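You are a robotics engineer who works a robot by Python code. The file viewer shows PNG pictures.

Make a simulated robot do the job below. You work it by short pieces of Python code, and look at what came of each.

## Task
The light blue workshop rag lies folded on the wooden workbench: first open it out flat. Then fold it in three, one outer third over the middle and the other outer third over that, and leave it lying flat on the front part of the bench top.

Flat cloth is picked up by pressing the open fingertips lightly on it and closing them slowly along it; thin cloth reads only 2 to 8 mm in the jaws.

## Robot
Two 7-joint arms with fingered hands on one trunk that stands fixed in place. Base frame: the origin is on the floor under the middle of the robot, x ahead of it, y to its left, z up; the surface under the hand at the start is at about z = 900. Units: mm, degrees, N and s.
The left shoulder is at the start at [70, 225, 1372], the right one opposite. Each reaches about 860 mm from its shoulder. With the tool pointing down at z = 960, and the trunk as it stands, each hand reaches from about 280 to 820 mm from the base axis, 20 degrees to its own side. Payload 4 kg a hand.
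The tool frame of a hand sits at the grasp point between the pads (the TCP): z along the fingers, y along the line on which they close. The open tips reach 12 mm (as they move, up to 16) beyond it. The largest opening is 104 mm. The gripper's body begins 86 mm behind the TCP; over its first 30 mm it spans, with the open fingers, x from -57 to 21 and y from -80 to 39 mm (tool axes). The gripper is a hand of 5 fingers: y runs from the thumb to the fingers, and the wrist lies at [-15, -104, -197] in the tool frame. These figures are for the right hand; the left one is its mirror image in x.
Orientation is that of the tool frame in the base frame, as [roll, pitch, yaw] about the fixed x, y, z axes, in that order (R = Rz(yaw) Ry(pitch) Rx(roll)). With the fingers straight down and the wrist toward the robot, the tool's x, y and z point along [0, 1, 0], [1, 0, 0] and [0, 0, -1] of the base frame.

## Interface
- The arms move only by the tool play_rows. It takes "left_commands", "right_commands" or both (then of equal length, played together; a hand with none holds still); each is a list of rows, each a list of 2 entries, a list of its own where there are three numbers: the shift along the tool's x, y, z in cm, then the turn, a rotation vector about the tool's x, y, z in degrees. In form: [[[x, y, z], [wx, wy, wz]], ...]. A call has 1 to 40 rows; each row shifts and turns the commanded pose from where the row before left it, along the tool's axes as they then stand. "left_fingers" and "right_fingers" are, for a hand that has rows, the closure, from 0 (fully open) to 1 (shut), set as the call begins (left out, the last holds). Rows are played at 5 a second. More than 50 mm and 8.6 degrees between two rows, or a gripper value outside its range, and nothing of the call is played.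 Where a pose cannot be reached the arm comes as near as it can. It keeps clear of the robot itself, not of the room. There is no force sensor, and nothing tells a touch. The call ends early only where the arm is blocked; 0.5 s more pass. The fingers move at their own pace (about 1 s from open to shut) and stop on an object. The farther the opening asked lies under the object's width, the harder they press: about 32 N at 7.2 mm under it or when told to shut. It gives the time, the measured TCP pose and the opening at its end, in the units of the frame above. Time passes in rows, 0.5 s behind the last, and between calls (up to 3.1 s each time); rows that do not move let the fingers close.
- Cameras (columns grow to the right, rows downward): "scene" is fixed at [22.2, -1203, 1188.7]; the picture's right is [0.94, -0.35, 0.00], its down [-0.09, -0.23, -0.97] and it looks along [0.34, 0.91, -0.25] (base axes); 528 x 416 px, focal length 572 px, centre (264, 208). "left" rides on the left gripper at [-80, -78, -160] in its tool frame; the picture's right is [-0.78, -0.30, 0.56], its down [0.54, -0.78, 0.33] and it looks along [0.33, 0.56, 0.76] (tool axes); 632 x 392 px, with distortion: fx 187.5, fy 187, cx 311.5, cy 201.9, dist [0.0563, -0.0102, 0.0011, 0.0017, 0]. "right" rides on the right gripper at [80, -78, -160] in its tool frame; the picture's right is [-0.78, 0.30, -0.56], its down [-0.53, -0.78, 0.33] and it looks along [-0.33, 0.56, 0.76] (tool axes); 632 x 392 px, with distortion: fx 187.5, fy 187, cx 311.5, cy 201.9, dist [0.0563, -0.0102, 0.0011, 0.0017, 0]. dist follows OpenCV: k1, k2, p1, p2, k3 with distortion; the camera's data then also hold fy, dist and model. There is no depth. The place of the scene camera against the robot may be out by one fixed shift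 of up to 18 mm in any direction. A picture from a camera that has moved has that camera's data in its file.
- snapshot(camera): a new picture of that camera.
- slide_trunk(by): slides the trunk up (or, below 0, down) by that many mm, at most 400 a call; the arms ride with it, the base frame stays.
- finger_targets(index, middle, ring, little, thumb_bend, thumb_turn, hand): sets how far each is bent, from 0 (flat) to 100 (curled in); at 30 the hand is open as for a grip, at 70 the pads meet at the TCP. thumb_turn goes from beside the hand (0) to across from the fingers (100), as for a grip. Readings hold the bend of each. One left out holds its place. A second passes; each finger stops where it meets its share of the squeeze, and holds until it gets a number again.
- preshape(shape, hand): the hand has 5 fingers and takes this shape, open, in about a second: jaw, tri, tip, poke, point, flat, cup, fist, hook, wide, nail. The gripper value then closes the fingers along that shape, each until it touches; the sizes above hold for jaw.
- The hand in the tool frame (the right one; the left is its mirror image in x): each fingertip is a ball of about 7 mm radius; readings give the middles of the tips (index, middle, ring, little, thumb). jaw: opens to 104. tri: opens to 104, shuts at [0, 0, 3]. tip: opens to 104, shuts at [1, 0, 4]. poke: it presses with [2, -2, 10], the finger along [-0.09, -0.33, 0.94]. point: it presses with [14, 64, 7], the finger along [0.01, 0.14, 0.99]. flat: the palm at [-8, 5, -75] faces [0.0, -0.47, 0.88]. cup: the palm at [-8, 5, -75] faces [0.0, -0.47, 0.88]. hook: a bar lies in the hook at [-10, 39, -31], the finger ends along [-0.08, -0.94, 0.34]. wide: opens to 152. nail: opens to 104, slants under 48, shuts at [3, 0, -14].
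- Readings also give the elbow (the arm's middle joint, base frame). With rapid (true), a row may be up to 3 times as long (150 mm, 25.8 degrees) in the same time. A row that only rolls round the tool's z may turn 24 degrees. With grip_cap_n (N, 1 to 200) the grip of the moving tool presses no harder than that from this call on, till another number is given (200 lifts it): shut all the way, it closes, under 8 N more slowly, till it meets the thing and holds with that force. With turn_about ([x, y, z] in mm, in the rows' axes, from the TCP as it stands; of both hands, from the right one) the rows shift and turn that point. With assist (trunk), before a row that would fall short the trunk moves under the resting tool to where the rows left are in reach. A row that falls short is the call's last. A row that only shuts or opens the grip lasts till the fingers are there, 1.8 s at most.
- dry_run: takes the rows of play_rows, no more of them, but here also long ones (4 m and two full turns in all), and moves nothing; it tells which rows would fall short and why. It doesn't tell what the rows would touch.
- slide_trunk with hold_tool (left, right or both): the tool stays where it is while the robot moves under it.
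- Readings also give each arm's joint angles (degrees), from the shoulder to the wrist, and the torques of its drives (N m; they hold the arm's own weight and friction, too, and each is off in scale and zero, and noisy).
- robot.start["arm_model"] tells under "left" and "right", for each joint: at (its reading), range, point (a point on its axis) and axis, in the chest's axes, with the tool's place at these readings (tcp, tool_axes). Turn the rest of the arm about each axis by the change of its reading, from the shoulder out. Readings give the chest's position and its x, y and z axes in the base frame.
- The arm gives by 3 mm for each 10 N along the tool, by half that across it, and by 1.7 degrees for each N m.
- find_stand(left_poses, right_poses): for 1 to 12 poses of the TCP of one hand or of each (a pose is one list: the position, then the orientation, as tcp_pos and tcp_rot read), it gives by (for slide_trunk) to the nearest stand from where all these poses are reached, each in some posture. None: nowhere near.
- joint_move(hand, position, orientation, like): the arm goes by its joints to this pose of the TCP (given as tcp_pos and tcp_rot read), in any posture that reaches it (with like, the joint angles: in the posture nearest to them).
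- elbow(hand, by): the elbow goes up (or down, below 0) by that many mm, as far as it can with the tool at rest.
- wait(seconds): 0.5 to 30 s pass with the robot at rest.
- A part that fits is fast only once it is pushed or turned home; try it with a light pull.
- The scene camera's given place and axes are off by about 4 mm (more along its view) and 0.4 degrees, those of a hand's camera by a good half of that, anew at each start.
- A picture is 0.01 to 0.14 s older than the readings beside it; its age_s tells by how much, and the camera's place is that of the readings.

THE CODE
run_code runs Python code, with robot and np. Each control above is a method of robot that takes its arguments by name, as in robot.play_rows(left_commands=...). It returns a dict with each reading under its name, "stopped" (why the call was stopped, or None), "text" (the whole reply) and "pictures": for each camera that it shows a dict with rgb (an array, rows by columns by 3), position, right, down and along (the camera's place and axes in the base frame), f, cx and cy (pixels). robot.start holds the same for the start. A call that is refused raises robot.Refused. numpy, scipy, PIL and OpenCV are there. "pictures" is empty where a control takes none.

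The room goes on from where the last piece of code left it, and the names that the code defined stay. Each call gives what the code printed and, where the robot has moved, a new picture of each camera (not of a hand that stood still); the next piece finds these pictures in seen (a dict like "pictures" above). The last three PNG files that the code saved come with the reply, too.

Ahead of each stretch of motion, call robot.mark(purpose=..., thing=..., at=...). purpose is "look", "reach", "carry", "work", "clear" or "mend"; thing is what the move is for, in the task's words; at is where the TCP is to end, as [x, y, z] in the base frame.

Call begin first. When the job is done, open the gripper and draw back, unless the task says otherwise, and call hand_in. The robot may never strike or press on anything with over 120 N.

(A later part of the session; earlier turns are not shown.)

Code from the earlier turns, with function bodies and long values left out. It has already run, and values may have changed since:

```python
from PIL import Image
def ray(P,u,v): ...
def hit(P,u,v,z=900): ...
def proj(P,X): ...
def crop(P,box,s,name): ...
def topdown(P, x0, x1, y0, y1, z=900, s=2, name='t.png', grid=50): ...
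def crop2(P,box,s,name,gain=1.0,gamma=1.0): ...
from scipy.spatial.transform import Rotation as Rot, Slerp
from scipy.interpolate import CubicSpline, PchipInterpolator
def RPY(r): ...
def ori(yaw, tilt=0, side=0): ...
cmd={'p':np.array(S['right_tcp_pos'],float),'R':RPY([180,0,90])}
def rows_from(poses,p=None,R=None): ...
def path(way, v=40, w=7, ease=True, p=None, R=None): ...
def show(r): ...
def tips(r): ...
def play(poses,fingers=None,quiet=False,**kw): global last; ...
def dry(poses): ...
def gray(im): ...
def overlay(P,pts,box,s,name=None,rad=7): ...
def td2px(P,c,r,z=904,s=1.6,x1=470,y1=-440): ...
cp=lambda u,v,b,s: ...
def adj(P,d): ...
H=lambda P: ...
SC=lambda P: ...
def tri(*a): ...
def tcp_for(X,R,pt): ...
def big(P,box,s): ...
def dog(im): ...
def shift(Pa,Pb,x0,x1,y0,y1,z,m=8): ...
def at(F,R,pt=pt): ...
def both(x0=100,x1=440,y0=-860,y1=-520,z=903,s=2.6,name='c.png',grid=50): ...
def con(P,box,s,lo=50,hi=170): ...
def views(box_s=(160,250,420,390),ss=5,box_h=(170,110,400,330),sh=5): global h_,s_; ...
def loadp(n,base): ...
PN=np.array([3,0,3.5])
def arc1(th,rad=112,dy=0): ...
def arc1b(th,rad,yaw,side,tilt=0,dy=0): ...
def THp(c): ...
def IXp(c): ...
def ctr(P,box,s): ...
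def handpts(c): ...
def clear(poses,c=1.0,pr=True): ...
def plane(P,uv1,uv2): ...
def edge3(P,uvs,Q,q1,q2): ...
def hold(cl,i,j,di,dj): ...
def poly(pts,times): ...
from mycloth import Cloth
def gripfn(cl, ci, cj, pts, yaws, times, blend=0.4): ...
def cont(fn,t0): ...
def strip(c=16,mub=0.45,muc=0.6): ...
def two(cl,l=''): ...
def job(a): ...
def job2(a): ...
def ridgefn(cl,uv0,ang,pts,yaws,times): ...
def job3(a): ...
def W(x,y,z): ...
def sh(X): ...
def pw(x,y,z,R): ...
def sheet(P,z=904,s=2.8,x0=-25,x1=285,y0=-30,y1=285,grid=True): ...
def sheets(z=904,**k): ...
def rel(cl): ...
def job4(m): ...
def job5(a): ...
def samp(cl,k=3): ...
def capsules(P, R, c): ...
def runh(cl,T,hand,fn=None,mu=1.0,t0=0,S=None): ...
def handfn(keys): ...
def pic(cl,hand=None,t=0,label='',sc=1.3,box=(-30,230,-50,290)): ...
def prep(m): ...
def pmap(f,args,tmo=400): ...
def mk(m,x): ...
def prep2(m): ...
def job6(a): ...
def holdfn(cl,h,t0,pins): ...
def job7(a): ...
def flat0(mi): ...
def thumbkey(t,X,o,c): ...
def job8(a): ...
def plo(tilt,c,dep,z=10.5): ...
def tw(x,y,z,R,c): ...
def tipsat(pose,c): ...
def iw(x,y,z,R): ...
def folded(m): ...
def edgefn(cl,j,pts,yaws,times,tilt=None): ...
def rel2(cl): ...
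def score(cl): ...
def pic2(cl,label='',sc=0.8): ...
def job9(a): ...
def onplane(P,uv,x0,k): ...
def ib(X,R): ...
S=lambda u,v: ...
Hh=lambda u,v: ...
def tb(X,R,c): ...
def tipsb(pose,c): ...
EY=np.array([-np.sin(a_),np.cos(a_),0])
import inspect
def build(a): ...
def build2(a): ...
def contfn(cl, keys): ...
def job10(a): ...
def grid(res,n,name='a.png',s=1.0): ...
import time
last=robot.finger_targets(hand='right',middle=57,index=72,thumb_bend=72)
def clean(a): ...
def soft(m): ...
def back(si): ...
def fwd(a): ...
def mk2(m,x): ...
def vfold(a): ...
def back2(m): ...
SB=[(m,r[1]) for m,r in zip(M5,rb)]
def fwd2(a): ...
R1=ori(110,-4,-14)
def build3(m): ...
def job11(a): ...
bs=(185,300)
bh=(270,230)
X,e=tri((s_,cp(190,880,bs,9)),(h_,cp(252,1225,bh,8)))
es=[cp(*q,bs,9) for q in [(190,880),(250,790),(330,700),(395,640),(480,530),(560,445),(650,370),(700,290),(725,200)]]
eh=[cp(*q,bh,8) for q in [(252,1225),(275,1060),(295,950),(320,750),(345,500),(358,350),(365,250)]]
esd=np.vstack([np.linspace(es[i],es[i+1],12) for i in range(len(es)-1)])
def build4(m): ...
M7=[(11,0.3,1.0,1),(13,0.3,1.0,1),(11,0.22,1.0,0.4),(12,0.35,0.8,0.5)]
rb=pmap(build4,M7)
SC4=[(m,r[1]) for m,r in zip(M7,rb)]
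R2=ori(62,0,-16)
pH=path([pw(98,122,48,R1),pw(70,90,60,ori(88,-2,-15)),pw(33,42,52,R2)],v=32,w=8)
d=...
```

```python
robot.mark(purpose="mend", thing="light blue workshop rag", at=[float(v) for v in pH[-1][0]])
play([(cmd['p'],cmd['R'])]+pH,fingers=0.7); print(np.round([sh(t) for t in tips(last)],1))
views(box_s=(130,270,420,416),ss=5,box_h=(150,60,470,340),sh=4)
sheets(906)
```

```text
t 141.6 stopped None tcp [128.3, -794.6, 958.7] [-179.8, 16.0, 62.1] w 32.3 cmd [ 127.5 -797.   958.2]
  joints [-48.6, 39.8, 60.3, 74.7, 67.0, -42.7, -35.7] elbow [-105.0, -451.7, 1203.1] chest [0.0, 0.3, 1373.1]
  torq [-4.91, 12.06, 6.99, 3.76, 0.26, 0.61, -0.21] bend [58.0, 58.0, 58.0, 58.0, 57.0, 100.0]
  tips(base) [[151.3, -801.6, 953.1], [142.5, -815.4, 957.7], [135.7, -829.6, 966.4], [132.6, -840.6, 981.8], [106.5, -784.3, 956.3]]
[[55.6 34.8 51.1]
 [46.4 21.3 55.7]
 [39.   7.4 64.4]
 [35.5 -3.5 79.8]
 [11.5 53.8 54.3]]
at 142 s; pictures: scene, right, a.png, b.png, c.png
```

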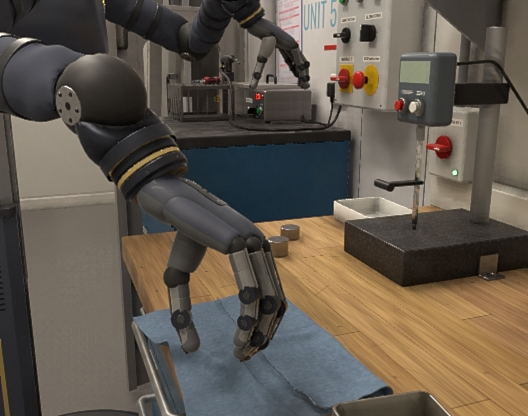

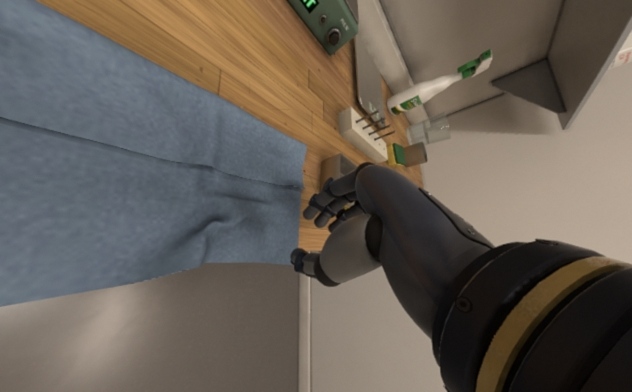

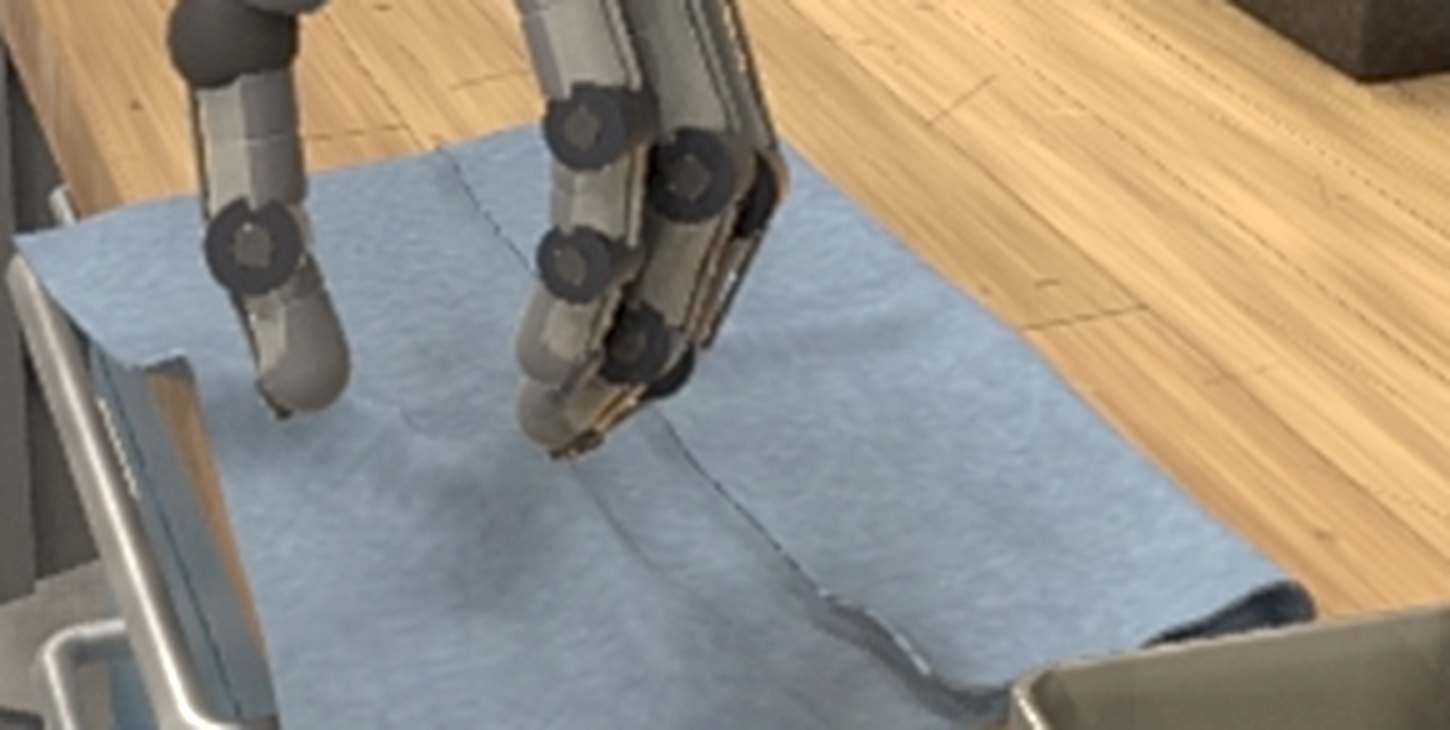

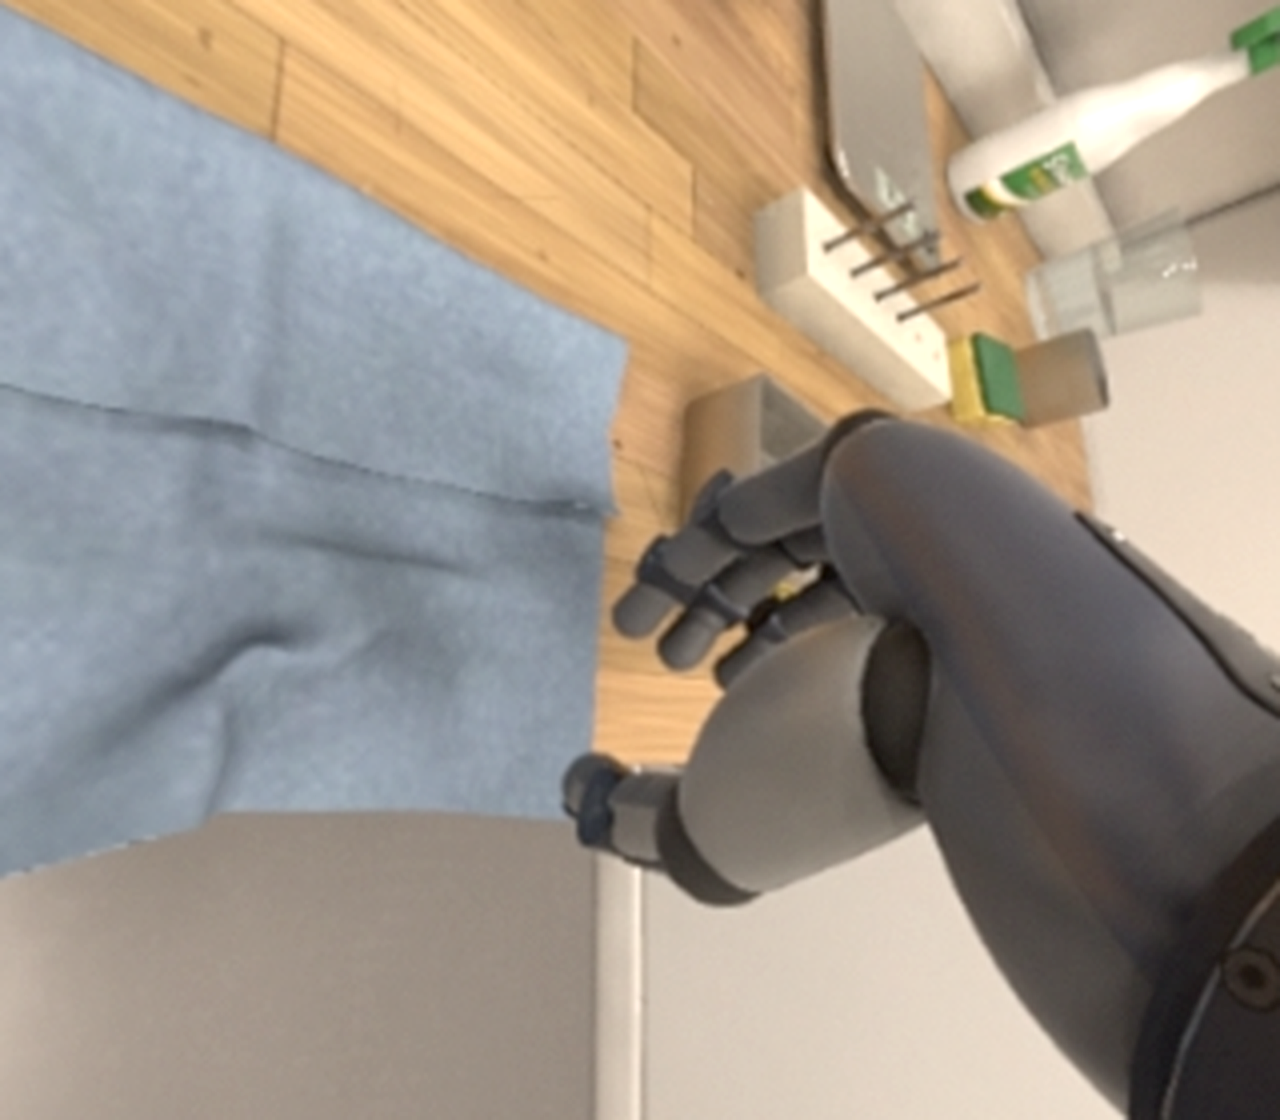

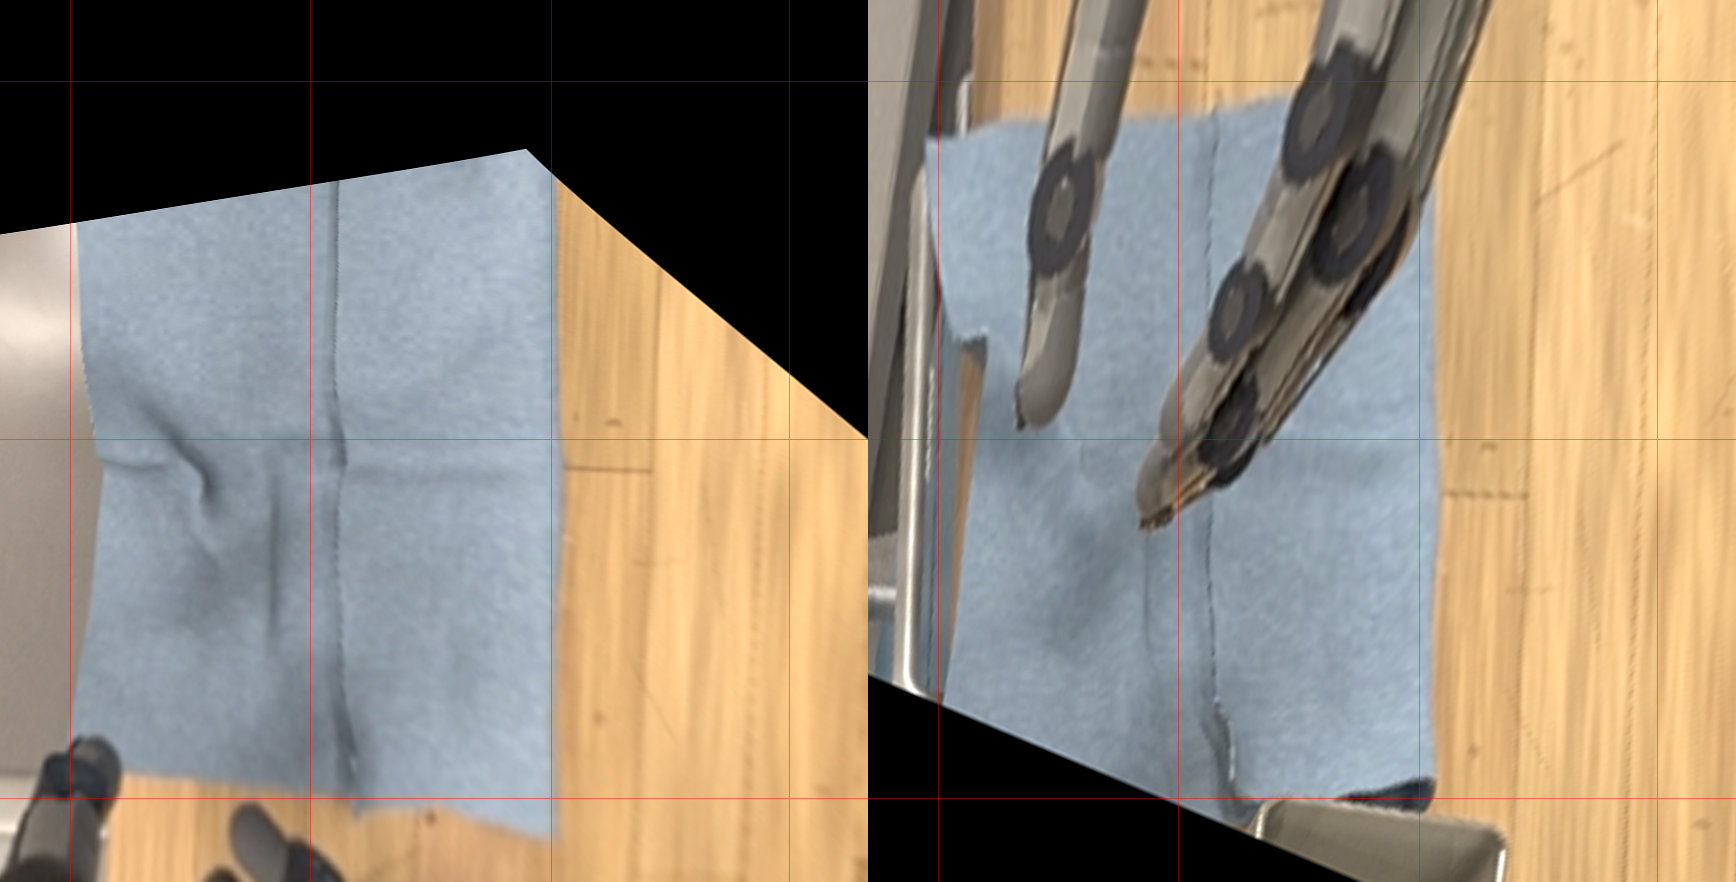

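```python
def rel4(a):
    m=a
    cl=mk2(m,SC4[0][1] if False else XH); cl.pin=None; cl.run(1.0)
    return pic2(cl,'%s'%(m,)),cl.x.copy()
def held4(m):
    cl=mk2(m,SB[0][1]); fn,T=contfn(cl,[(0.9,77,-4,25,10,0),(1.3,101,-4,28,10,0)]); pins=list(cl.pin)
    ex={cl.idx(0,0):[(2,14,10),(16,27,20)],cl.idx(0,3):[(20,48,18),(45,53,25)],cl.idx(0,6):[(44,79,24),(75,78,28)],cl.idx(3,0):[(38,9,1.2),(41,20,1.2)],
        cl.idx(6,6):[(80,78,7),(88,80,14)],cl.idx(3,6):[(45,82,2),(66,80,2)],cl.idx(0,20):[(88,228,3),(92,226,3)]}
    ks=list(ex); f=PchipInterpolator([0,0.9,1.3],np.array([cl.x[ks].copy(),[ex[k][0] for k in ks],[ex[k][1] for k in ks]],float)); cl.pin=pins+ks
    cl.run(1.45,lambda t:np.vstack([fn(t),f(min(t,1.3))])); o=[pic2(cl,'held %s zf%.0f'%(m[:2],cl.x[[cl.idx(i,20) for i in range(7)],2].max()))]
    cl.pin=None; cl.run(1.0); o.append(pic2(cl,'free'))
    return np.hstack(o),cl.x.copy()
t0=time.time()
rb=pmap(held4,[(c,mu,0.8,1) for c in (15,18,21,24) for mu in (0.25,0.5)]); grid(rb,4,s=1.15); print(time.time()-t0)
```

```text
61.844605684280396
at 142 s; pictures: a.png
```

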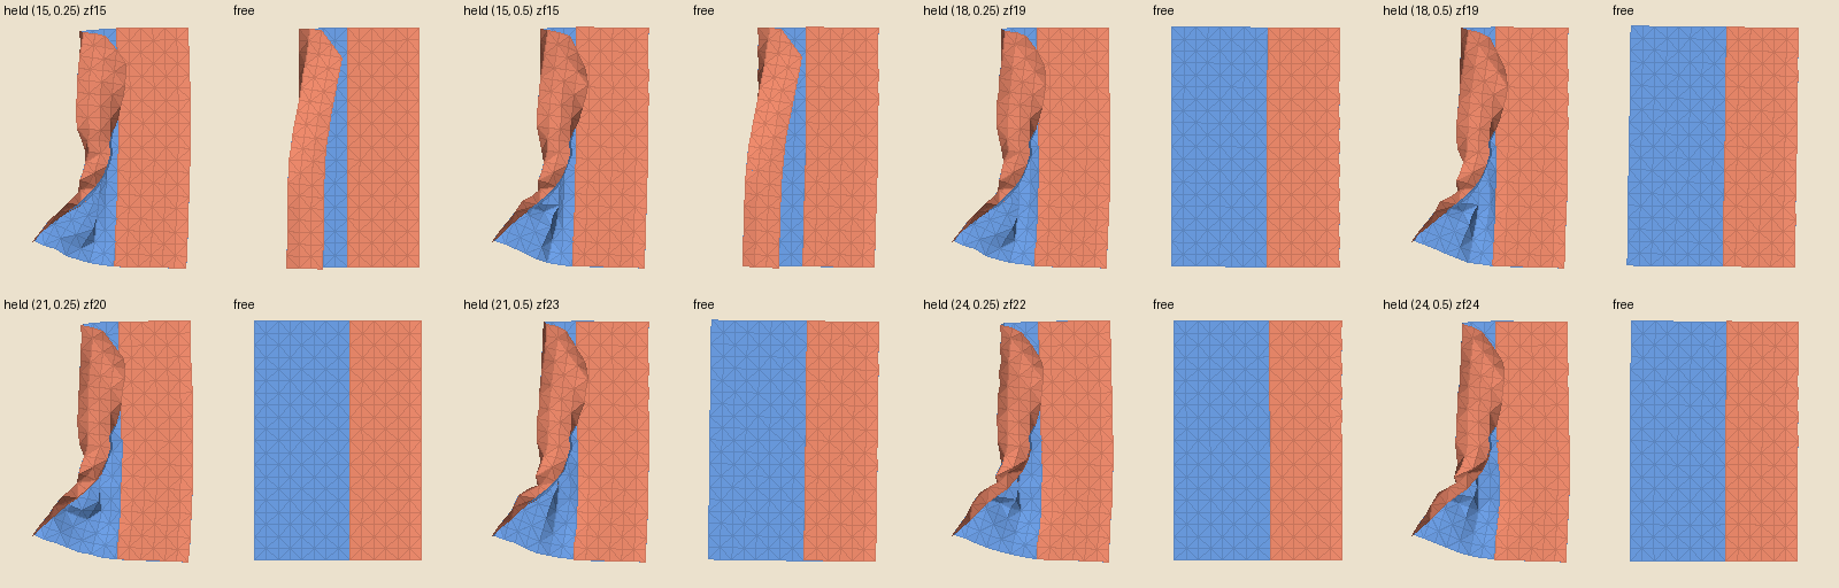

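```python
G0=rb[5][1].copy(); print(G0[[0,20]].round(1), G0[:,2].max())
def vfold2(a):
    m,js,z,vn,vf,roll,dy,xe=a
    cl=mk2(m,G0); cl.run(0.05)
    nodes=[(i,j) for i in (0,1) for j in js]; cl.pin=[cl.idx(*n) for n in nodes]
    X0=cl.x[cl.pin].copy(); P0=X0.mean(0); loc0=X0-P0; jc=js[len(js)//2] if len(js)%2 else np.mean(js); dyc=13*(jc-np.mean(js))
    f=PchipInterpolator([0,0.4,0.9,1.4],np.array([P0,P0+[11,0,12],[48,P0[1]+dy/2,z],[xe,P0[1]+dy,z]]))
    def fn(t):
        t=min(t,1.4); s=min(1,t/0.4); loc=loc0.copy()
        for k,(i,j) in enumerate(nodes):
            d=13*(j-jc); an=np.radians(vn if d<0 else vf)*s
            loc[k,1]=d*np.cos(an)+dyc; loc[k,2]=-abs(d)*np.sin(an)
        return f(t)+(Rot.from_euler('x',roll*s,degrees=True)*Rot.from_euler('y',85*s,degrees=True)).apply(loc)
    cl.run(1.7,fn)
    return pic2(cl,'%s j%d z%d v%d,%d r%d'%(m[:2],js[0],z,vn,vf,roll),0.9),cl.x.copy()
t0=time.time()
A_=[((21,mu,0.8,1),js,z,vn,vf,roll,-3,88) for mu in (0.25,0.5) for js,z,vn,vf,roll in (((10,11),30,0,0,0),((10,11),22,0,0,0),((9,10,11),30,45,15,0),((9,10,11),30,10,10,0),((10,11),30,0,0,20),((10,11),30,0,0,-20),((9,10,11),30,-25,-25,0),((11,12),30,0,0,0))]
rv=pmap(vfold2,A_,tmo=600); grid(rv,8,s=1.05); print(time.time()-t0)
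```

```text
[[2.000e-01 1.400e+00 1.100e+00]
 [3.900e+00 2.613e+02 1.100e+00]] 3.3088930351363492
114.09689140319824
at 142 s; pictures: a.png
```

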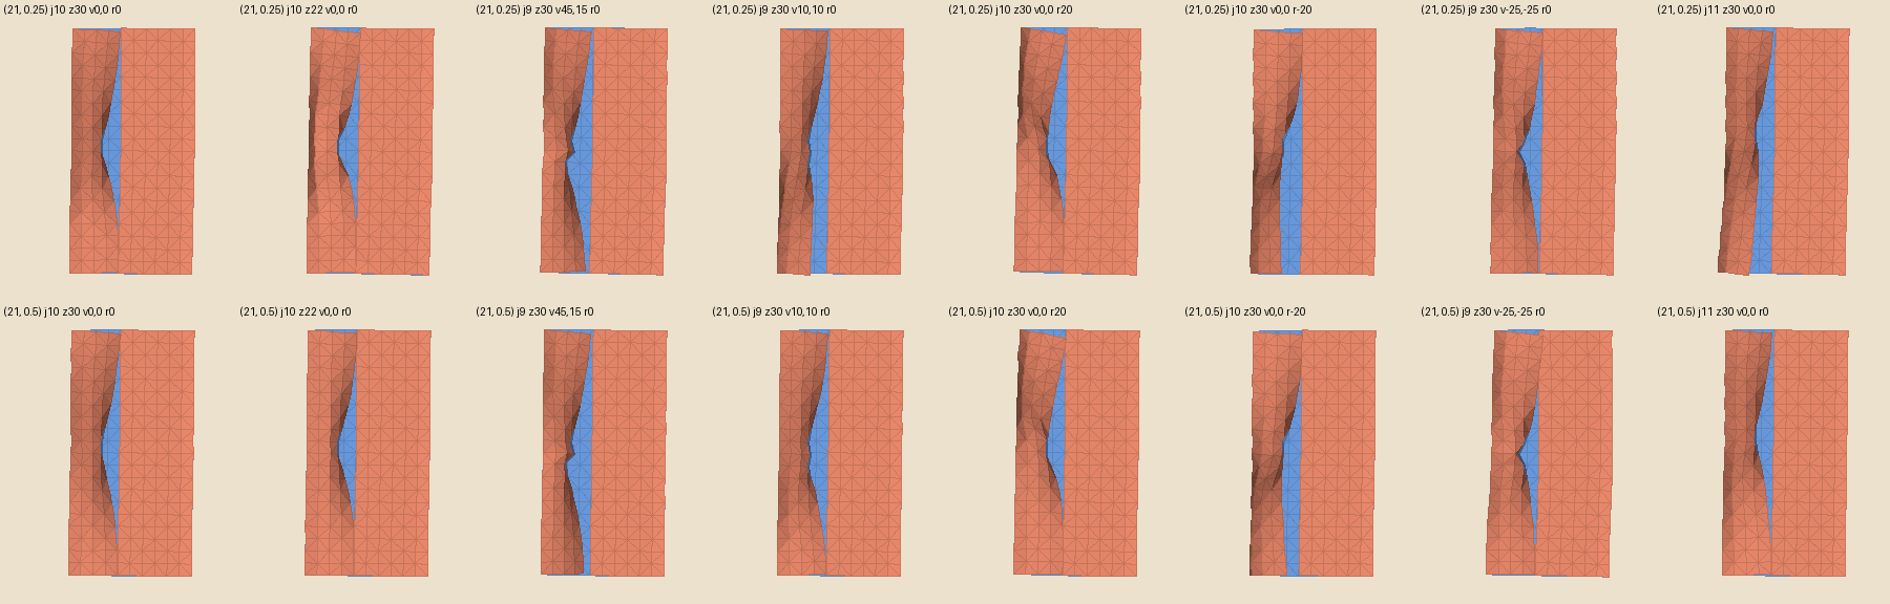

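```python
import shutil; print(shutil.which('gcc'),shutil.which('cc'),shutil.which('clang'),shutil.which('tcc'))
try:
    import numba; print('numba')
except Exception as e: print(e)
print(PN)
def tryp(way,v=45,w=8,pre=[]):
    p=pre[-1][0] if pre else None; R=pre[-1][1] if pre else None
    pp=pre+path(way,v=v,w=w,p=p,R=R)
    k=max(1,int(np.ceil(len(pp)/38))); sub=pp[k-1::k] if k>1 else pp
    if k>1 and (len(pp)%k): sub=sub+[pp[-1]]
    d=robot.dry_run(right_commands=rows_from(sub)); return pp,d
for tl,sd in ((0,14),(10,14),(-10,14),(0,22)):
    pp,d=tryp([pw(25,80,70,ori(-10,-10,0)),pw(15,100,30,ori(-88,-25,14)),pw(25,100,12,ori(-88,-5,sd)),pw(90,100,30,ori(-88,tl,sd)),pw(160,100,25,ori(-88,tl,sd))])
    print(tl,sd,len(pp),d['text'][:420].replace('\n',' '))
print(d.keys())
```

```text
None None None None
No module named 'numba'
[3.  0.  3.5]
0 14 28 every row is in reach right fingertips at the last pose, as now bent (base frame): [[230.0, -734.0, 927.0], [231.0, -718.0, 923.0], [229.0, -700.0, 923.0], [227.0, -683.0, 931.0], [277.0, -727.0, 927.0]]
10 14 28 every row is in reach right fingertips at the last pose, as now bent (base frame): [[231.0, -735.0, 931.0], [231.0, -718.0, 927.0], [229.0, -701.0, 927.0], [228.0, -683.0, 935.0], [277.0, -727.0, 923.0]]
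-10 14 28 every row is in reach right fingertips at the last pose, as now bent (base frame): [[231.0, -734.0, 923.0], [232.0, -718.0, 920.0], [230.0, -700.0, 919.0], [227.0, -683.0, 927.0], [277.0, -727.0, 931.0]]
0 22 28 every row is in reach right fingertips at the last pose, as now bent (base frame): [[231.0, -734.0, 928.0], [231.0, -719.0, 921.0], [230.0, -701.0, 919.0], [227.0, -683.0, 924.0], [277.0, -727.0, 926.0]]
dict_keys(['stopped', 'text', 'every row is in reach', 'right fingertips at the last pose, as now bent (base frame)', 'pictures'])
at 142 s; pictures: scene
```

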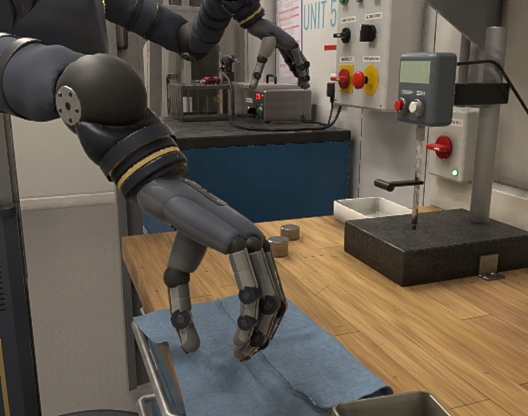

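```python
import dis
cl=Cloth(17,41,h=6.5,c=21,mub=0.3,muc=0.8)
print({k:(type(v).__name__,v.shape) for k,v in cl.__dict__.items() if hasattr(v,'toarray')}, cl.dt, np.unique(cl.k), np.unique(cl.m))
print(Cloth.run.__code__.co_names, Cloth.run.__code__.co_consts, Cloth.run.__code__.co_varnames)
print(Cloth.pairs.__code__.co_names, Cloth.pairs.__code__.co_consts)
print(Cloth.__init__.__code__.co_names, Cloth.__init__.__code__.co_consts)
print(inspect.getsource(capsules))
```

```text
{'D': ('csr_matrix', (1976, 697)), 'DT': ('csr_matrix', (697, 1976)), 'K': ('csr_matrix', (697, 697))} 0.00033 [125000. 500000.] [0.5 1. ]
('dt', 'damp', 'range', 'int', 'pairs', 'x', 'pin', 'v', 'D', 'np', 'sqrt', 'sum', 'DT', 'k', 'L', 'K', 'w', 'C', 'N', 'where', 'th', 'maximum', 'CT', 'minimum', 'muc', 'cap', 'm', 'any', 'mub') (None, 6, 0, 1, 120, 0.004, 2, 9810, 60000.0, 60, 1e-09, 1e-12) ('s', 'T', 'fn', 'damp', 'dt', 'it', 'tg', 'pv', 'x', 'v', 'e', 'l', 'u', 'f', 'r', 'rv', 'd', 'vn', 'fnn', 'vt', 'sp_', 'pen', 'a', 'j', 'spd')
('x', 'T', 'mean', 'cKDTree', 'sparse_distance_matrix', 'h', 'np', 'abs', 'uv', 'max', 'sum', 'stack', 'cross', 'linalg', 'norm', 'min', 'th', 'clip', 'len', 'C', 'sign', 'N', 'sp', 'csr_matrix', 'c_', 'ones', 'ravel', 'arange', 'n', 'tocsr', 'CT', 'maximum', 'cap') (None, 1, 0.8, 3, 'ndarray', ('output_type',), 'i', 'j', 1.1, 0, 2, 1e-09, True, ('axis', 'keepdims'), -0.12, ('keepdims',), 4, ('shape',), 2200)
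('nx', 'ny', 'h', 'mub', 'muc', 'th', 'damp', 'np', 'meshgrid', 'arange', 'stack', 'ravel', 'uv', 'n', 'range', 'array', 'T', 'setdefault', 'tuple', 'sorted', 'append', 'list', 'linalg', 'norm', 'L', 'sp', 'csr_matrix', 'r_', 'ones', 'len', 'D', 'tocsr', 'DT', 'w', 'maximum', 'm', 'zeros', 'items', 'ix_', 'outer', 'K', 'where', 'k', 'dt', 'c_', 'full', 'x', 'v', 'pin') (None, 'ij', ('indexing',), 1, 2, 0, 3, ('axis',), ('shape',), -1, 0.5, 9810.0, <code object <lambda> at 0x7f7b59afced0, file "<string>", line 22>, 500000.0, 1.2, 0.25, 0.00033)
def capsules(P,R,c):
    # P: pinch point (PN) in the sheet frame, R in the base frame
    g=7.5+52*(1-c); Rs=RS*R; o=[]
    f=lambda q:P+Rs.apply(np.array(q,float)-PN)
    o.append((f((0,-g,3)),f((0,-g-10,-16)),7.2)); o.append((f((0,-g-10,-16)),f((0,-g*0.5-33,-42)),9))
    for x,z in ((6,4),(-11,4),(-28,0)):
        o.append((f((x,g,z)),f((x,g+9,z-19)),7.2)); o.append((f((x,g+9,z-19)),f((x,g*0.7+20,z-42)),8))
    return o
at 142 s; pictures: none, as the robot has not moved
```

```python
import scipy.sparse as sps
NX,NY,HH=17,40,6.5
def fine(c,mu,crease,ks=1.5):
    cl=Cloth(NX,NY,h=HH,c=c,mub=mu,muc=0.8); cl.k=cl.k*ks; cl.dt=2.7e-4
    # a raised transverse crease near y=117: rest shape by a steady bending offset is not possible, so start it as an imperfection and keep it by a lift force
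    cl.x[:,2]+=crease*np.exp(-((cl.uv[:,1]-117)/9)**2)
    return cl
def finefold(a):
    c,mu,crease,js,z,ang,roll,xe=a
    cl=fine(c,mu,crease); base=[cl.idx(NX-1,j) for j in range(NY)]; XB=cl.x[base].copy()
    nodes=[(i,j) for i in (1,2) for j in js]; pn=[cl.idx(*n) for n in nodes]; cl.pin=pn+base
    X0=cl.x[pn].copy(); P0=X0.mean(0); loc0=X0-P0
    # edge line bent by the angles ang (one for each segment; + : toward +x as y grows)
    def line(s):
        q=np.zeros((len(js),2))
        for k in range(1,len(js)): an=np.radians(ang[k-1])*s; q[k]=q[k-1]+HH*(js[k]-js[k-1])*np.array([np.cos(an),np.sin(an)])
        return q-q.mean(0)
    f=PchipInterpolator([0,0.35,0.75,1.2],np.array([P0,P0+[9,0,11],[48,P0[1]-1,z],[xe,P0[1]-2,z]]))
    def fn(t):
        t=min(t,1.2); s=min(1,t/0.35); q=line(s); loc=loc0.copy(); loc[:,1]=np.r_[q[:,0],q[:,0]]; loc[:,2]=np.r_[q[:,1],q[:,1]]
        return np.vstack([f(t)+(Rot.from_euler('x',roll*s,degrees=True)*Rot.from_euler('y',88*s,degrees=True)).apply(loc),XB])
    cl.run(1.4,fn)
    return np.array(cl.draw(box=(-15,135,-15,270),sc=1.3,label='c%d mu%.2f y%d z%d a%s r%d'%(c,mu,js[0]*HH,z,ang,roll))),cl.x.copy()
t0=time.time()
A_=[(20,0.25,4,(19,20),28,(0,),0,88),(20,0.25,4,(17,18,19,20),28,(55,30,-20),0,88),(20,0.25,4,(19,20),28,(0,),-15,88),(20,0.25,4,(19,20),28,(0,),15,88),
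    (16,0.2,4,(19,20),28,(0,),0,88),(16,0.2,4,(17,18,19,20),28,(55,30,-20),0,88)]
rv=pmap(finefold,A_,tmo=900); grid(rv,6,s=1.4); print(time.time()-t0)
```

```text
<string>:58: RuntimeWarning: overflow encountered in multiply
numpy/_core/_methods.py:51: RuntimeWarning: overflow encountered in reduce
  return umr_sum(a, axis, dtype, out, keepdims, initial, where)
<string>:58: RuntimeWarning: overflow encountered in multiply
numpy/_core/_methods.py:51: RuntimeWarning: overflow encountered in reduce
  return umr_sum(a, axis, dtype, out, keepdims, initial, where)
<string>:48: RuntimeWarning: overflow encountered in multiply
<string>:49: RuntimeWarning: invalid value encountered in multiply
<string>:48: RuntimeWarning: overflow encountered in multiply
<string>:49: RuntimeWarning: invalid value encountered in multiply
ValueError('data must be finite, check for nan or inf values')
ValueError('data must be finite, check for nan or inf values')
ValueError('data must be finite, check for nan or inf values')
ValueError('data must be finite, check for nan or inf values')
ValueError('data must be finite, check for nan or inf values')
ValueError('data must be finite, check for nan or inf values')
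Traceback (most recent call last):
  File "code159", line 27, in <module>
    rv=pmap(finefold,A_,tmo=900); grid(rv,6,s=1.4); print(time.time()-t0)
                                  ~~~~^^^^^^^^^^^^
  File "code134", line 25, in grid
    w=max(i.shape[1] for i in ims); ims=[np.pad(i,((0,0),(0,w-i.shape[1]),(0,0)),constant_values=255) for i in ims]
ValueError: max() iterable argument is empty
at 142 s; pictures: none, as the robot has not moved
```

```python
from scipy.sparse.linalg import eigs
def fine(c,mu,crease,ks=1.5):
    cl=Cloth(NX,NY,h=HH,c=c,mub=mu,muc=0.8); cl.k=cl.k*ks
    lam=abs(eigs(sps.diags(cl.w.ravel())@cl.K,k=1,return_eigenvectors=False)[0]); cl.dt=min(2.7e-4,1.5/np.sqrt(lam+6*cl.k.max()))
    cl.x[:,2]+=crease*np.exp(-((cl.uv[:,1]-117)/9)**2)
    return cl
print(fine(20,0.25,4).dt,fine(16,0.25,4).dt)
t0=time.time()
rv=pmap(finefold,A_,tmo=900); grid(rv,6,s=1.4); print(time.time()-t0)
```

```text
0.00027 0.00027
<string>:58: RuntimeWarning: overflow encountered in multiply
numpy/_core/_methods.py:51: RuntimeWarning: overflow encountered in reduce
  return umr_sum(a, axis, dtype, out, keepdims, initial, where)
<string>:48: RuntimeWarning: overflow encountered in multiply
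<string>:49: RuntimeWarning: invalid value encountered in multiply
<string>:58: RuntimeWarning: overflow encountered in multiply
numpy/_core/_methods.py:51: RuntimeWarning: overflow encountered in reduce
  return umr_sum(a, axis, dtype, out, keepdims, initial, where)
<string>:48: RuntimeWarning: overflow encountered in multiply
<string>:49: RuntimeWarning: invalid value encountered in multiply
ValueError('data must be finite, check for nan or inf values')
ValueError('data must be finite, check for nan or inf values')
ValueError('data must be finite, check for nan or inf values')
ValueError('data must be finite, check for nan or inf values')
ValueError('data must be finite, check for nan or inf values')
ValueError('data must be finite, check for nan or inf values')
Traceback (most recent call last):
  File "code160", line 9, in <module>
    rv=pmap(finefold,A_,tmo=900); grid(rv,6,s=1.4); print(time.time()-t0)
                                  ~~~~^^^^^^^^^^^^
  File "code134", line 25, in grid
    w=max(i.shape[1] for i in ims); ims=[np.pad(i,((0,0),(0,w-i.shape[1]),(0,0)),constant_values=255) for i in ims]
ValueError: max() iterable argument is empty
at 142 s; pictures: none, as the robot has not moved
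```

```python
def stab(a):
    ks,dt=a
    cl=Cloth(NX,NY,h=HH,c=20,mub=0.25,muc=0.8); cl.k=cl.k*ks; cl.dt=dt; cl.x[:,2]+=4*np.exp(-((cl.uv[:,1]-117)/9)**2)
    t0=time.time(); cl.run(0.1); return (float(np.abs(cl.v).max()),time.time()-t0)
import warnings; warnings.filterwarnings('ignore')
print(pmap(stab,[(1,2.7e-4),(1,2e-4),(1.5,2e-4),(1.5,1.5e-4)]))
```

```text
["ValueError('data must be finite, check for nan or inf values')", "ValueError('data must be finite, check for nan or inf values')", "ValueError('data must be finite, check for nan or inf values')", "ValueError('data must be finite, check for nan or inf values')"]
at 142 s; pictures: none, as the robot has not moved
```

```python
class Fine:
    def __init__(s,c=20,mu=0.25,crease=35,ks=6e5,sh_=0.3,yl=None,nx=17,ny=40,h=6.5,jc=18):
        s.nx,s.ny,s.h,s.mu,s.yl=nx,ny,h,mu,yl
        I,J=np.meshgrid(np.arange(nx),np.arange(ny),indexing='ij'); s.uv=np.c_[I.ravel(),J.ravel()]*h; s.n=nx*ny
        T=[]; id_=s.idx
        for i in range(nx-1):
            for j in range(ny-1):
                a,b,c_,d=id_(i,j),id_(i+1,j),id_(i+1,j+1),id_(i,j+1)
                T+=[(a,b,c_),(a,c_,d)] if (i+j)%2==0 else [(a,b,d),(b,c_,d)]
        s.T=np.array(T); E={}
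        for t in T:
            for k in range(3): E[(t[k],t[(k+1)%3])]=t[(k+2)%3]
        ed=sorted({tuple(sorted(e)) for e in E}); ed=np.array(ed); s.L=np.linalg.norm(s.uv[ed[:,0]]-s.uv[ed[:,1]],axis=1)
        def G(a,b): m=len(a); return sps.csr_matrix((np.r_[np.ones(m),-np.ones(m)],(np.r_[np.arange(m),np.arange(m)],np.r_[a,b])),shape=(m,s.n))
        s.D=G(ed[:,1],ed[:,0]); s.DT=s.D.T.tocsr(); s.k=np.where(s.L>1.2*h,sh_,1)*ks
        Hn=np.array([(a,b,E[(a,b)],E[(b,a)]) for a,b in ed.tolist() if (a,b) in E and (b,a) in E]); s.H=Hn
        s.Ge,s.Ga,s.Gb=G(Hn[:,1],Hn[:,0]),G(Hn[:,2],Hn[:,0]),G(Hn[:,3],Hn[:,0]); s.GT=sps.hstack([s.Ge.T,s.Ga.T,s.Gb.T]).tocsr(); s.GG=sps.vstack([s.Ge,s.Ga,s.Gb]).tocsr()
        le=np.linalg.norm(s.uv[Hn[:,0]]-s.uv[Hn[:,1]],axis=1); s.kb=9810*c**3/h**2*np.where(le>1.2*h,1.0,1.0)
        s.t0=np.zeros(len(Hn)); s.t0[(np.abs(s.uv[Hn[:,0],1]-jc*h)<0.1)&(np.abs(s.uv[Hn[:,1],1]-jc*h)<0.1)]=-np.radians(crease)
        s.x=np.c_[s.uv,np.full(s.n,1.0)]; s.v=0*s.x; s.pin=[]; s.dt=2e-4*min(1,(20/c)**1.5); s.tp=None; s.t=0
    def idx(s,i,j): return i*s.ny+j
    def run(s,T,fn=None,caps=None,damp=4):
        dt=s.dt; m=len(s.H)
        def cr(a,b): return np.c_[a[:,1]*b[:,2]-a[:,2]*b[:,1],a[:,2]*b[:,0]-a[:,0]*b[:,2],a[:,0]*b[:,1]-a[:,1]*b[:,0]]
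        dot=lambda a,b:np.einsum('ij,ij->i',a,b)
        for it in range(int(round(T/dt))):
            x,v=s.x,s.v
            if it%10==0:
                if fn is not None: pv=(fn((it+10)*dt)-x[s.pin])/(10*dt)
                if caps is not None:
                    c0=caps(it*dt); c1=caps((it+10)*dt); CP=[]
                    for (a,b,r),(a1,b1,_) in zip(c0,c1):
                        e=b-a; u=np.clip((x-a)@e/(e@e),0,1); d=x-(a+u[:,None]*e); l=np.sqrt(dot(d,d)); k=np.where(l<r+2.5)[0]
                        if len(k): CP.append((k,d[k]/l[k,None],(a+u[k,None]*e),((a1-a)*(1-u[k,None])+(b1-b)*u[k,None])/(10*dt),r+1))
            e=s.D@x; l=np.sqrt(dot(e,e)); u=e/l[:,None]
            f=-(s.DT@(u*(s.k*(l-s.L)+150*dot(s.D@v,u))[:,None]))
            g=s.GG@x; e,a,b=g[:m],g[m:2*m],g[2*m:]; n1=cr(e,a); n2=cr(b,e); e2=dot(e,e); le=np.sqrt(e2)
            th=np.arctan2(dot(cr(n2,n1),e)/le,dot(n1,n2))   # + : valley seen from the top face
            if s.tp is None: s.tp=th
            th=s.tp+(th-s.tp+np.pi)%(2*np.pi)-np.pi
            dth=th-s.t0
            if s.yl: s.t0+=np.sign(dth)*np.maximum(0,np.abs(dth)-s.yl)*dt*8
            M=s.kb*(dth+1.2e-4*(th-s.tp)/dt); s.tp=th
            fa=-(M*le/dot(n1,n1))[:,None]*n1; fb=-(M*le/dot(n2,n2))[:,None]*n2
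            fe=-fa*(dot(a,e)/e2)[:,None]-fb*(dot(b,e)/e2)[:,None]
            f+=s.GT@np.vstack([fe,fa,fb]); f[:,2]-=9810
            v=(v+dt*f)*(1-damp*dt)
            if caps is not None:
                for k,N,Q,vc,r in CP:
                    pen=r-dot(x[k]-(Q+vc*(it%10)*dt),N); rv=v[k]-vc; vn=dot(rv,N); jn=np.maximum(0,np.minimum(pen,1.5)*0.1/dt*(pen>0)+np.minimum(pen,0)/dt-vn)
                    vt=rv-vn[:,None]*N; st=np.sqrt(dot(vt,vt))+1e-9; v[k]+=jn[:,None]*N-vt*(np.minimum(st,0.9*jn)/st)[:,None]
            k=np.where((x[:,2]+dt*v[:,2]<1)&(x[:,0]>17)&(x[:,2]>-3))[0]
            jn=np.maximum(0,np.minimum((1-x[k,2])/dt,60)-v[k,2]); v[k,2]+=jn; st=np.hypot(v[k,0],v[k,1])+1e-9; v[k,:2]*=(1-np.minimum(1,s.mu*jn/st))[:,None]
            if fn is not None: v[s.pin]=pv
            s.v=v; s.x=x+dt*v
    def draw(s,label='',sc=1.3,box=(-15,185,-15,270)):
        from PIL import ImageDraw
        im=Image.new('RGB',(int((box[1]-box[0])*sc),int((box[3]-box[2])*sc)),(235,225,205)); d=ImageDraw.Draw(im); X=s.x[s.T]
        N=np.cross(X[:,1]-X[:,0],X[:,2]-X[:,0]); N/=np.linalg.norm(N,axis=1,keepdims=True); key=X[:,:,2].mean(1)+2.0*(N[:,2]<0)
        for k in np.argsort(key):
            n=N[k]*np.sign(N[k,2]); b=0.45+0.55*max(0,n@np.array([-0.35,0.3,0.89])); col=np.array((105,155,225) if N[k,2]>0 else (235,140,110))*b
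            d.polygon([((p[0]-box[0])*sc,(box[3]-p[1])*sc) for p in X[k]],fill=tuple(int(c) for c in col))
        d.text((2,2),label,fill=(0,0,0)); return np.array(im)
def finefold(a):
    c,mu,crease,yl,js,z,ang,roll,xe=a
    cl=Fine(c,mu,crease,yl=yl); base=[cl.idx(cl.nx-1,j) for j in range(cl.ny) if abs(j-18)>2]; XB=cl.x[base].copy(); cl.pin=base; cl.run(0.15,lambda t:XB,damp=20)
    z0=cl.x[:,2].max()
    nodes=[(i,j) for i in (1,2) for j in js]; pn=[cl.idx(*n) for n in nodes]; cl.pin=pn+base
    X0=cl.x[pn].copy(); P0=X0.mean(0); loc0=X0-P0
    def line(s):
        q=np.zeros((len(js),2))
        for k in range(1,len(js)): an=np.radians(ang[k-1])*s; q[k]=q[k-1]+HH*(js[k]-js[k-1])*np.array([np.cos(an),np.sin(an)])
        return q-q.mean(0)
    f=PchipInterpolator([0,0.35,0.75,1.2],np.array([P0,[20,P0[1],13],[48,P0[1]-1,z],[xe,P0[1]-2,z]]))
    def fn(t):
        t=min(t,1.2); s=min(1,t/0.35); q=line(s); loc=loc0.copy(); loc[:,1]=np.r_[q[:,0],q[:,0]]; loc[:,2]=np.r_[q[:,1],q[:,1]]+(1-s)*loc0[:,2]
        return np.vstack([f(t)+(Rot.from_euler('x',roll*s,degrees=True)*Rot.from_euler('y',88*s,degrees=True)).apply(loc),XB])
    cl.run(1.45,fn)
    return cl.draw('c%d mu%.2f cr%d z0 %.0f y%d z%d\na%s r%d'%(c,mu,crease,z0,js[0]*HH,z,ang,roll),box=(-15,135,-15,270)),cl.x.copy()
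t0=time.time()
A_=[(20,0.25,35,None,(19,20),28,(0,),0,88),(20,0.25,35,None,(17,18,19,20),28,(55,30,-20),0,88),(20,0.25,35,None,(19,20),28,(0,),-15,88),(20,0.25,35,None,(19,20),28,(0,),15,88),
    (16,0.25,35,None,(19,20),28,(0,),0,88),(16,0.25,35,None,(17,18,19,20),28,(55,30,-20),0,88)]
rv=pmap(finefold,A_,tmo=900); grid(rv,6,s=1.4); print(time.time()-t0)
```

```text
49.07048010826111
at 142 s; pictures: a.png
```

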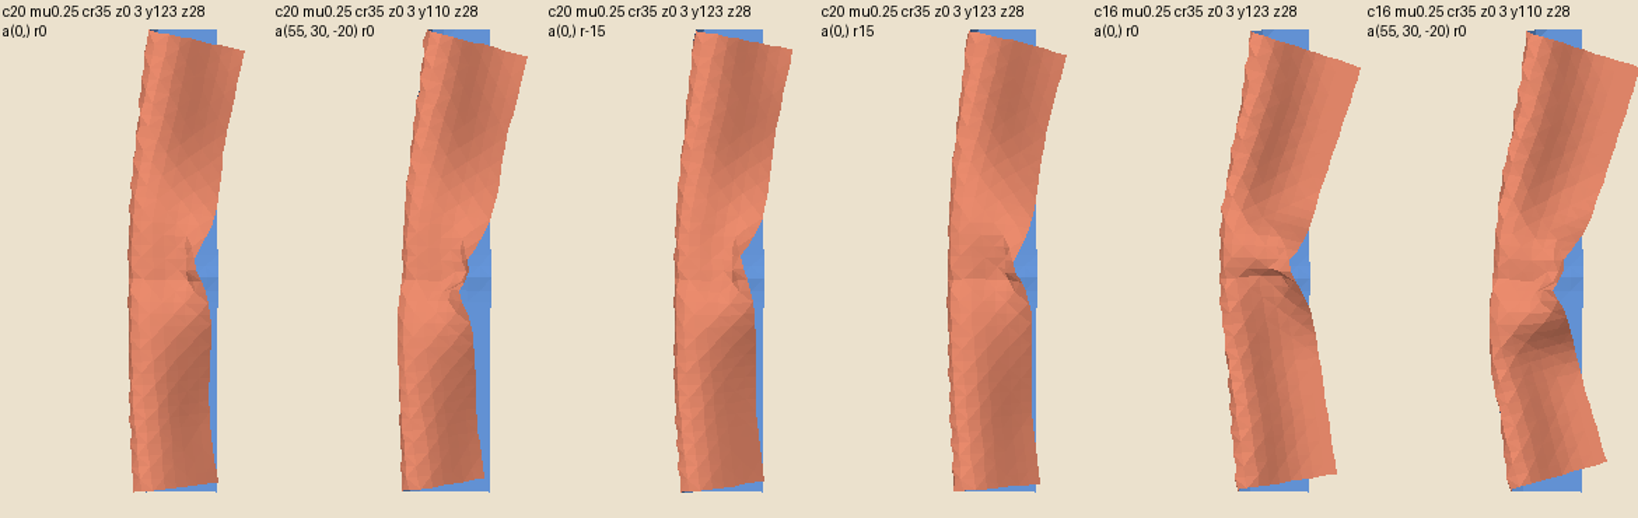

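```python
t0=time.time()
V=(55,30,-20)
A_=[(20,0.25,75,None,(19,20),28,(0,),0,88),(20,0.25,75,None,(17,18,19,20),28,V,0,88),(20,0.12,60,None,(19,20),28,(0,),0,88),(20,0.12,60,None,(17,18,19,20),28,V,0,88),
    (20,0.25,60,0.5,(19,20),28,(0,),0,88),(20,0.25,60,0.5,(17,18,19,20),28,V,0,88),(20,0.25,-60,None,(19,20),28,(0,),0,88),(20,0.25,-60,None,(17,18,19,20),28,V,0,88),
    (20,0.2,60,0.3,(17,18,19,20),34,V,20,88),(20,0.2,60,0.3,(17,18,19,20),34,V,-20,88),(20,0.2,60,0.3,(15,17,19,20),30,(55,45,-10),0,88),(20,0.2,60,None,(15,17,19,20),30,(55,45,-10),0,88)]
rv=pmap(finefold,A_,tmo=900); grid(rv,6,s=1.2); print(time.time()-t0)
```

```text
91.14821600914001
at 142 s; pictures: a.png
```

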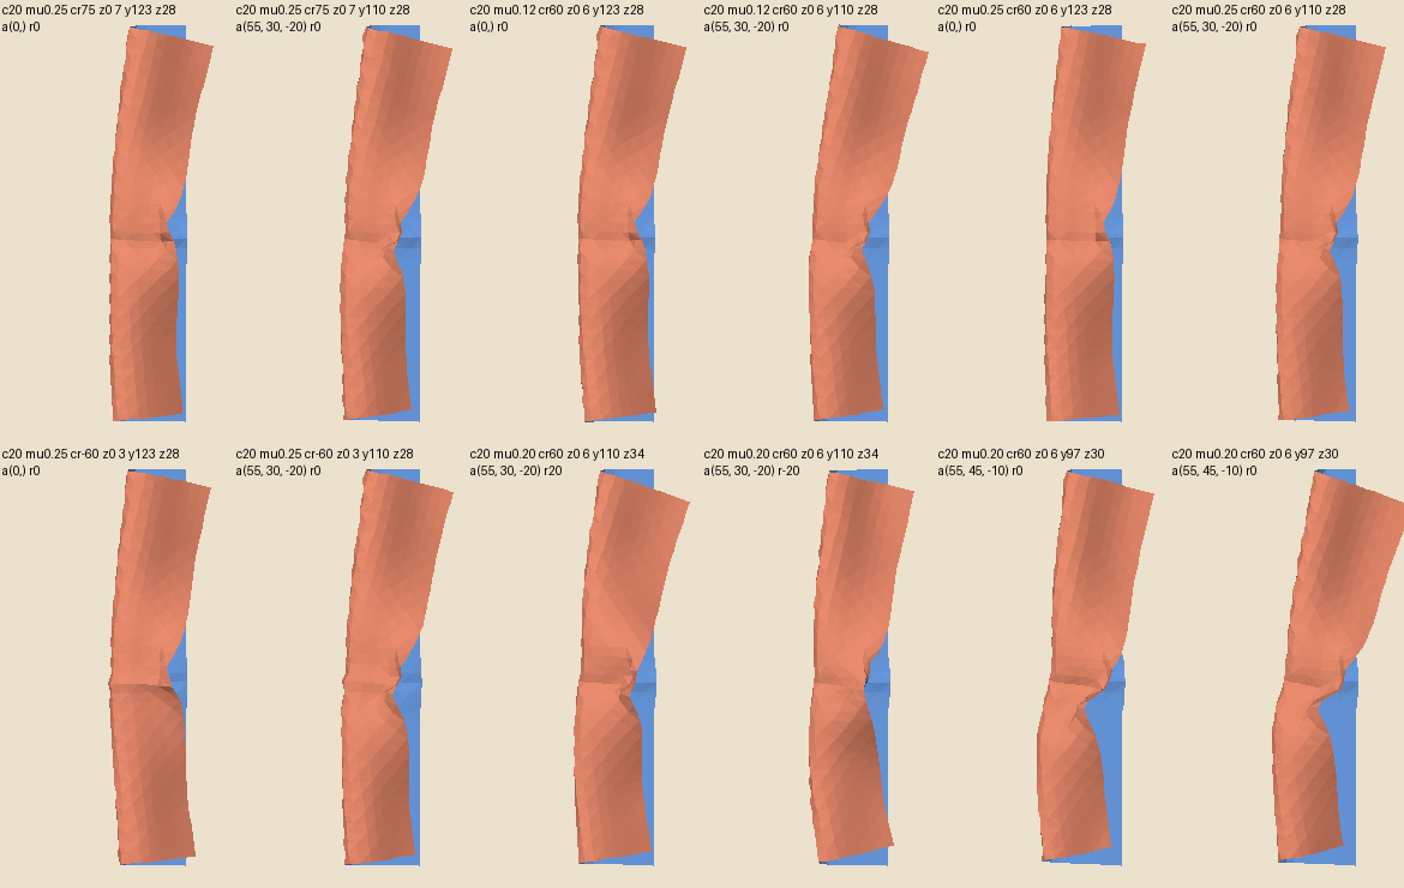

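```python
Image.fromarray(con(h_,(120,150,320,290),6,75,150)).save('b.png')
def ridge(cl,pts,ang,w=4.0):
    # rest bend (mountain if ang>0) along a polyline in sheet coordinates
    A,B=cl.uv[cl.H[:,0]],cl.uv[cl.H[:,1]]; Mi=(A+B)/2; e=(B-A)/np.linalg.norm(B-A,axis=1,keepdims=True); best=np.zeros(len(Mi))
    for p,q in zip(pts[:-1],pts[1:]):
        p=np.array(p,float); q=np.array(q,float); d=q-p; u=np.clip((Mi-p)@d/(d@d),0,1); l=np.linalg.norm(Mi-p-u[:,None]*d,axis=1)
        best=np.maximum(best,np.exp(-(l/w)**2)*np.abs(e@d/np.linalg.norm(d))**8)
    cl.t0-=np.radians(ang)*best
def mkfine(m):
    c,mu,crease,rg,yl=m
    cl=Fine(c,mu,crease,yl=yl,nx=19); ridge(cl,[(78,35),(78,115)],rg)
    ridge(cl,[(20,150),(42,127),(52,108)],rg*0.8)
    base=[cl.idx(cl.nx-1,j) for j in range(cl.ny) if abs(j-18)>2]; XB=cl.x[base].copy(); cl.pin=base; cl.run(0.15,lambda t:XB,damp=20)
    return cl,base,XB
def finefold2(a):
    m,js,z,ang,roll,xe,dy=a
    cl,base,XB=mkfine(m); z0=cl.x[cl.idx(12,12),2]
    nodes=[(i,j) for i in (1,2) for j in js]; pn=[cl.idx(*n) for n in nodes]; cl.pin=pn+base
    X0=cl.x[pn].copy(); P0=X0.mean(0); loc0=X0-P0
    def line(s):
        q=np.zeros((len(js),2))
        for k in range(1,len(js)): an=np.radians(ang[k-1])*s; q[k]=q[k-1]+HH*(js[k]-js[k-1])*np.array([np.cos(an),np.sin(an)])
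        return q-q.mean(0)
    f=PchipInterpolator([0,0.35,0.75,1.2],np.array([P0,[20,P0[1],13],[48,P0[1]+dy/2,z],[xe,P0[1]+dy,z]]))
    def fn(t):
        t=min(t,1.2); s=min(1,t/0.35); q=line(s); loc=loc0.copy(); loc[:,1]=np.r_[q[:,0],q[:,0]]; loc[:,2]=np.r_[q[:,1],q[:,1]]+(1-s)*loc0[:,2]
        return np.vstack([f(t)+(Rot.from_euler('x',roll*s,degrees=True)*Rot.from_euler('y',88*s,degrees=True)).apply(loc),XB])
    cl.run(1.45,fn)
    return cl.draw('%s zr%.0f\ny%d z%d a%s r%d'%(m,z0,js[0]*HH,z,ang,roll),box=(-15,135,-15,270)),cl.x.copy()
t0=time.time()
A_=[((c,mu,50,rg,None),js,28,an,0,88,-3) for c,mu,rg in ((20,0.25,35),(20,0.25,60),(20,0.12,60),(17,0.2,60),(17,0.2,90),(20,0.25,90)) for js,an in (((19,20),(0,)),((17,18,19,20),V))]
rv=pmap(finefold2,A_,tmo=900); grid(rv,6,s=1.2); print(time.time()-t0)
```

```text
76.55334687232971
at 142 s; pictures: b.png, a.png
```

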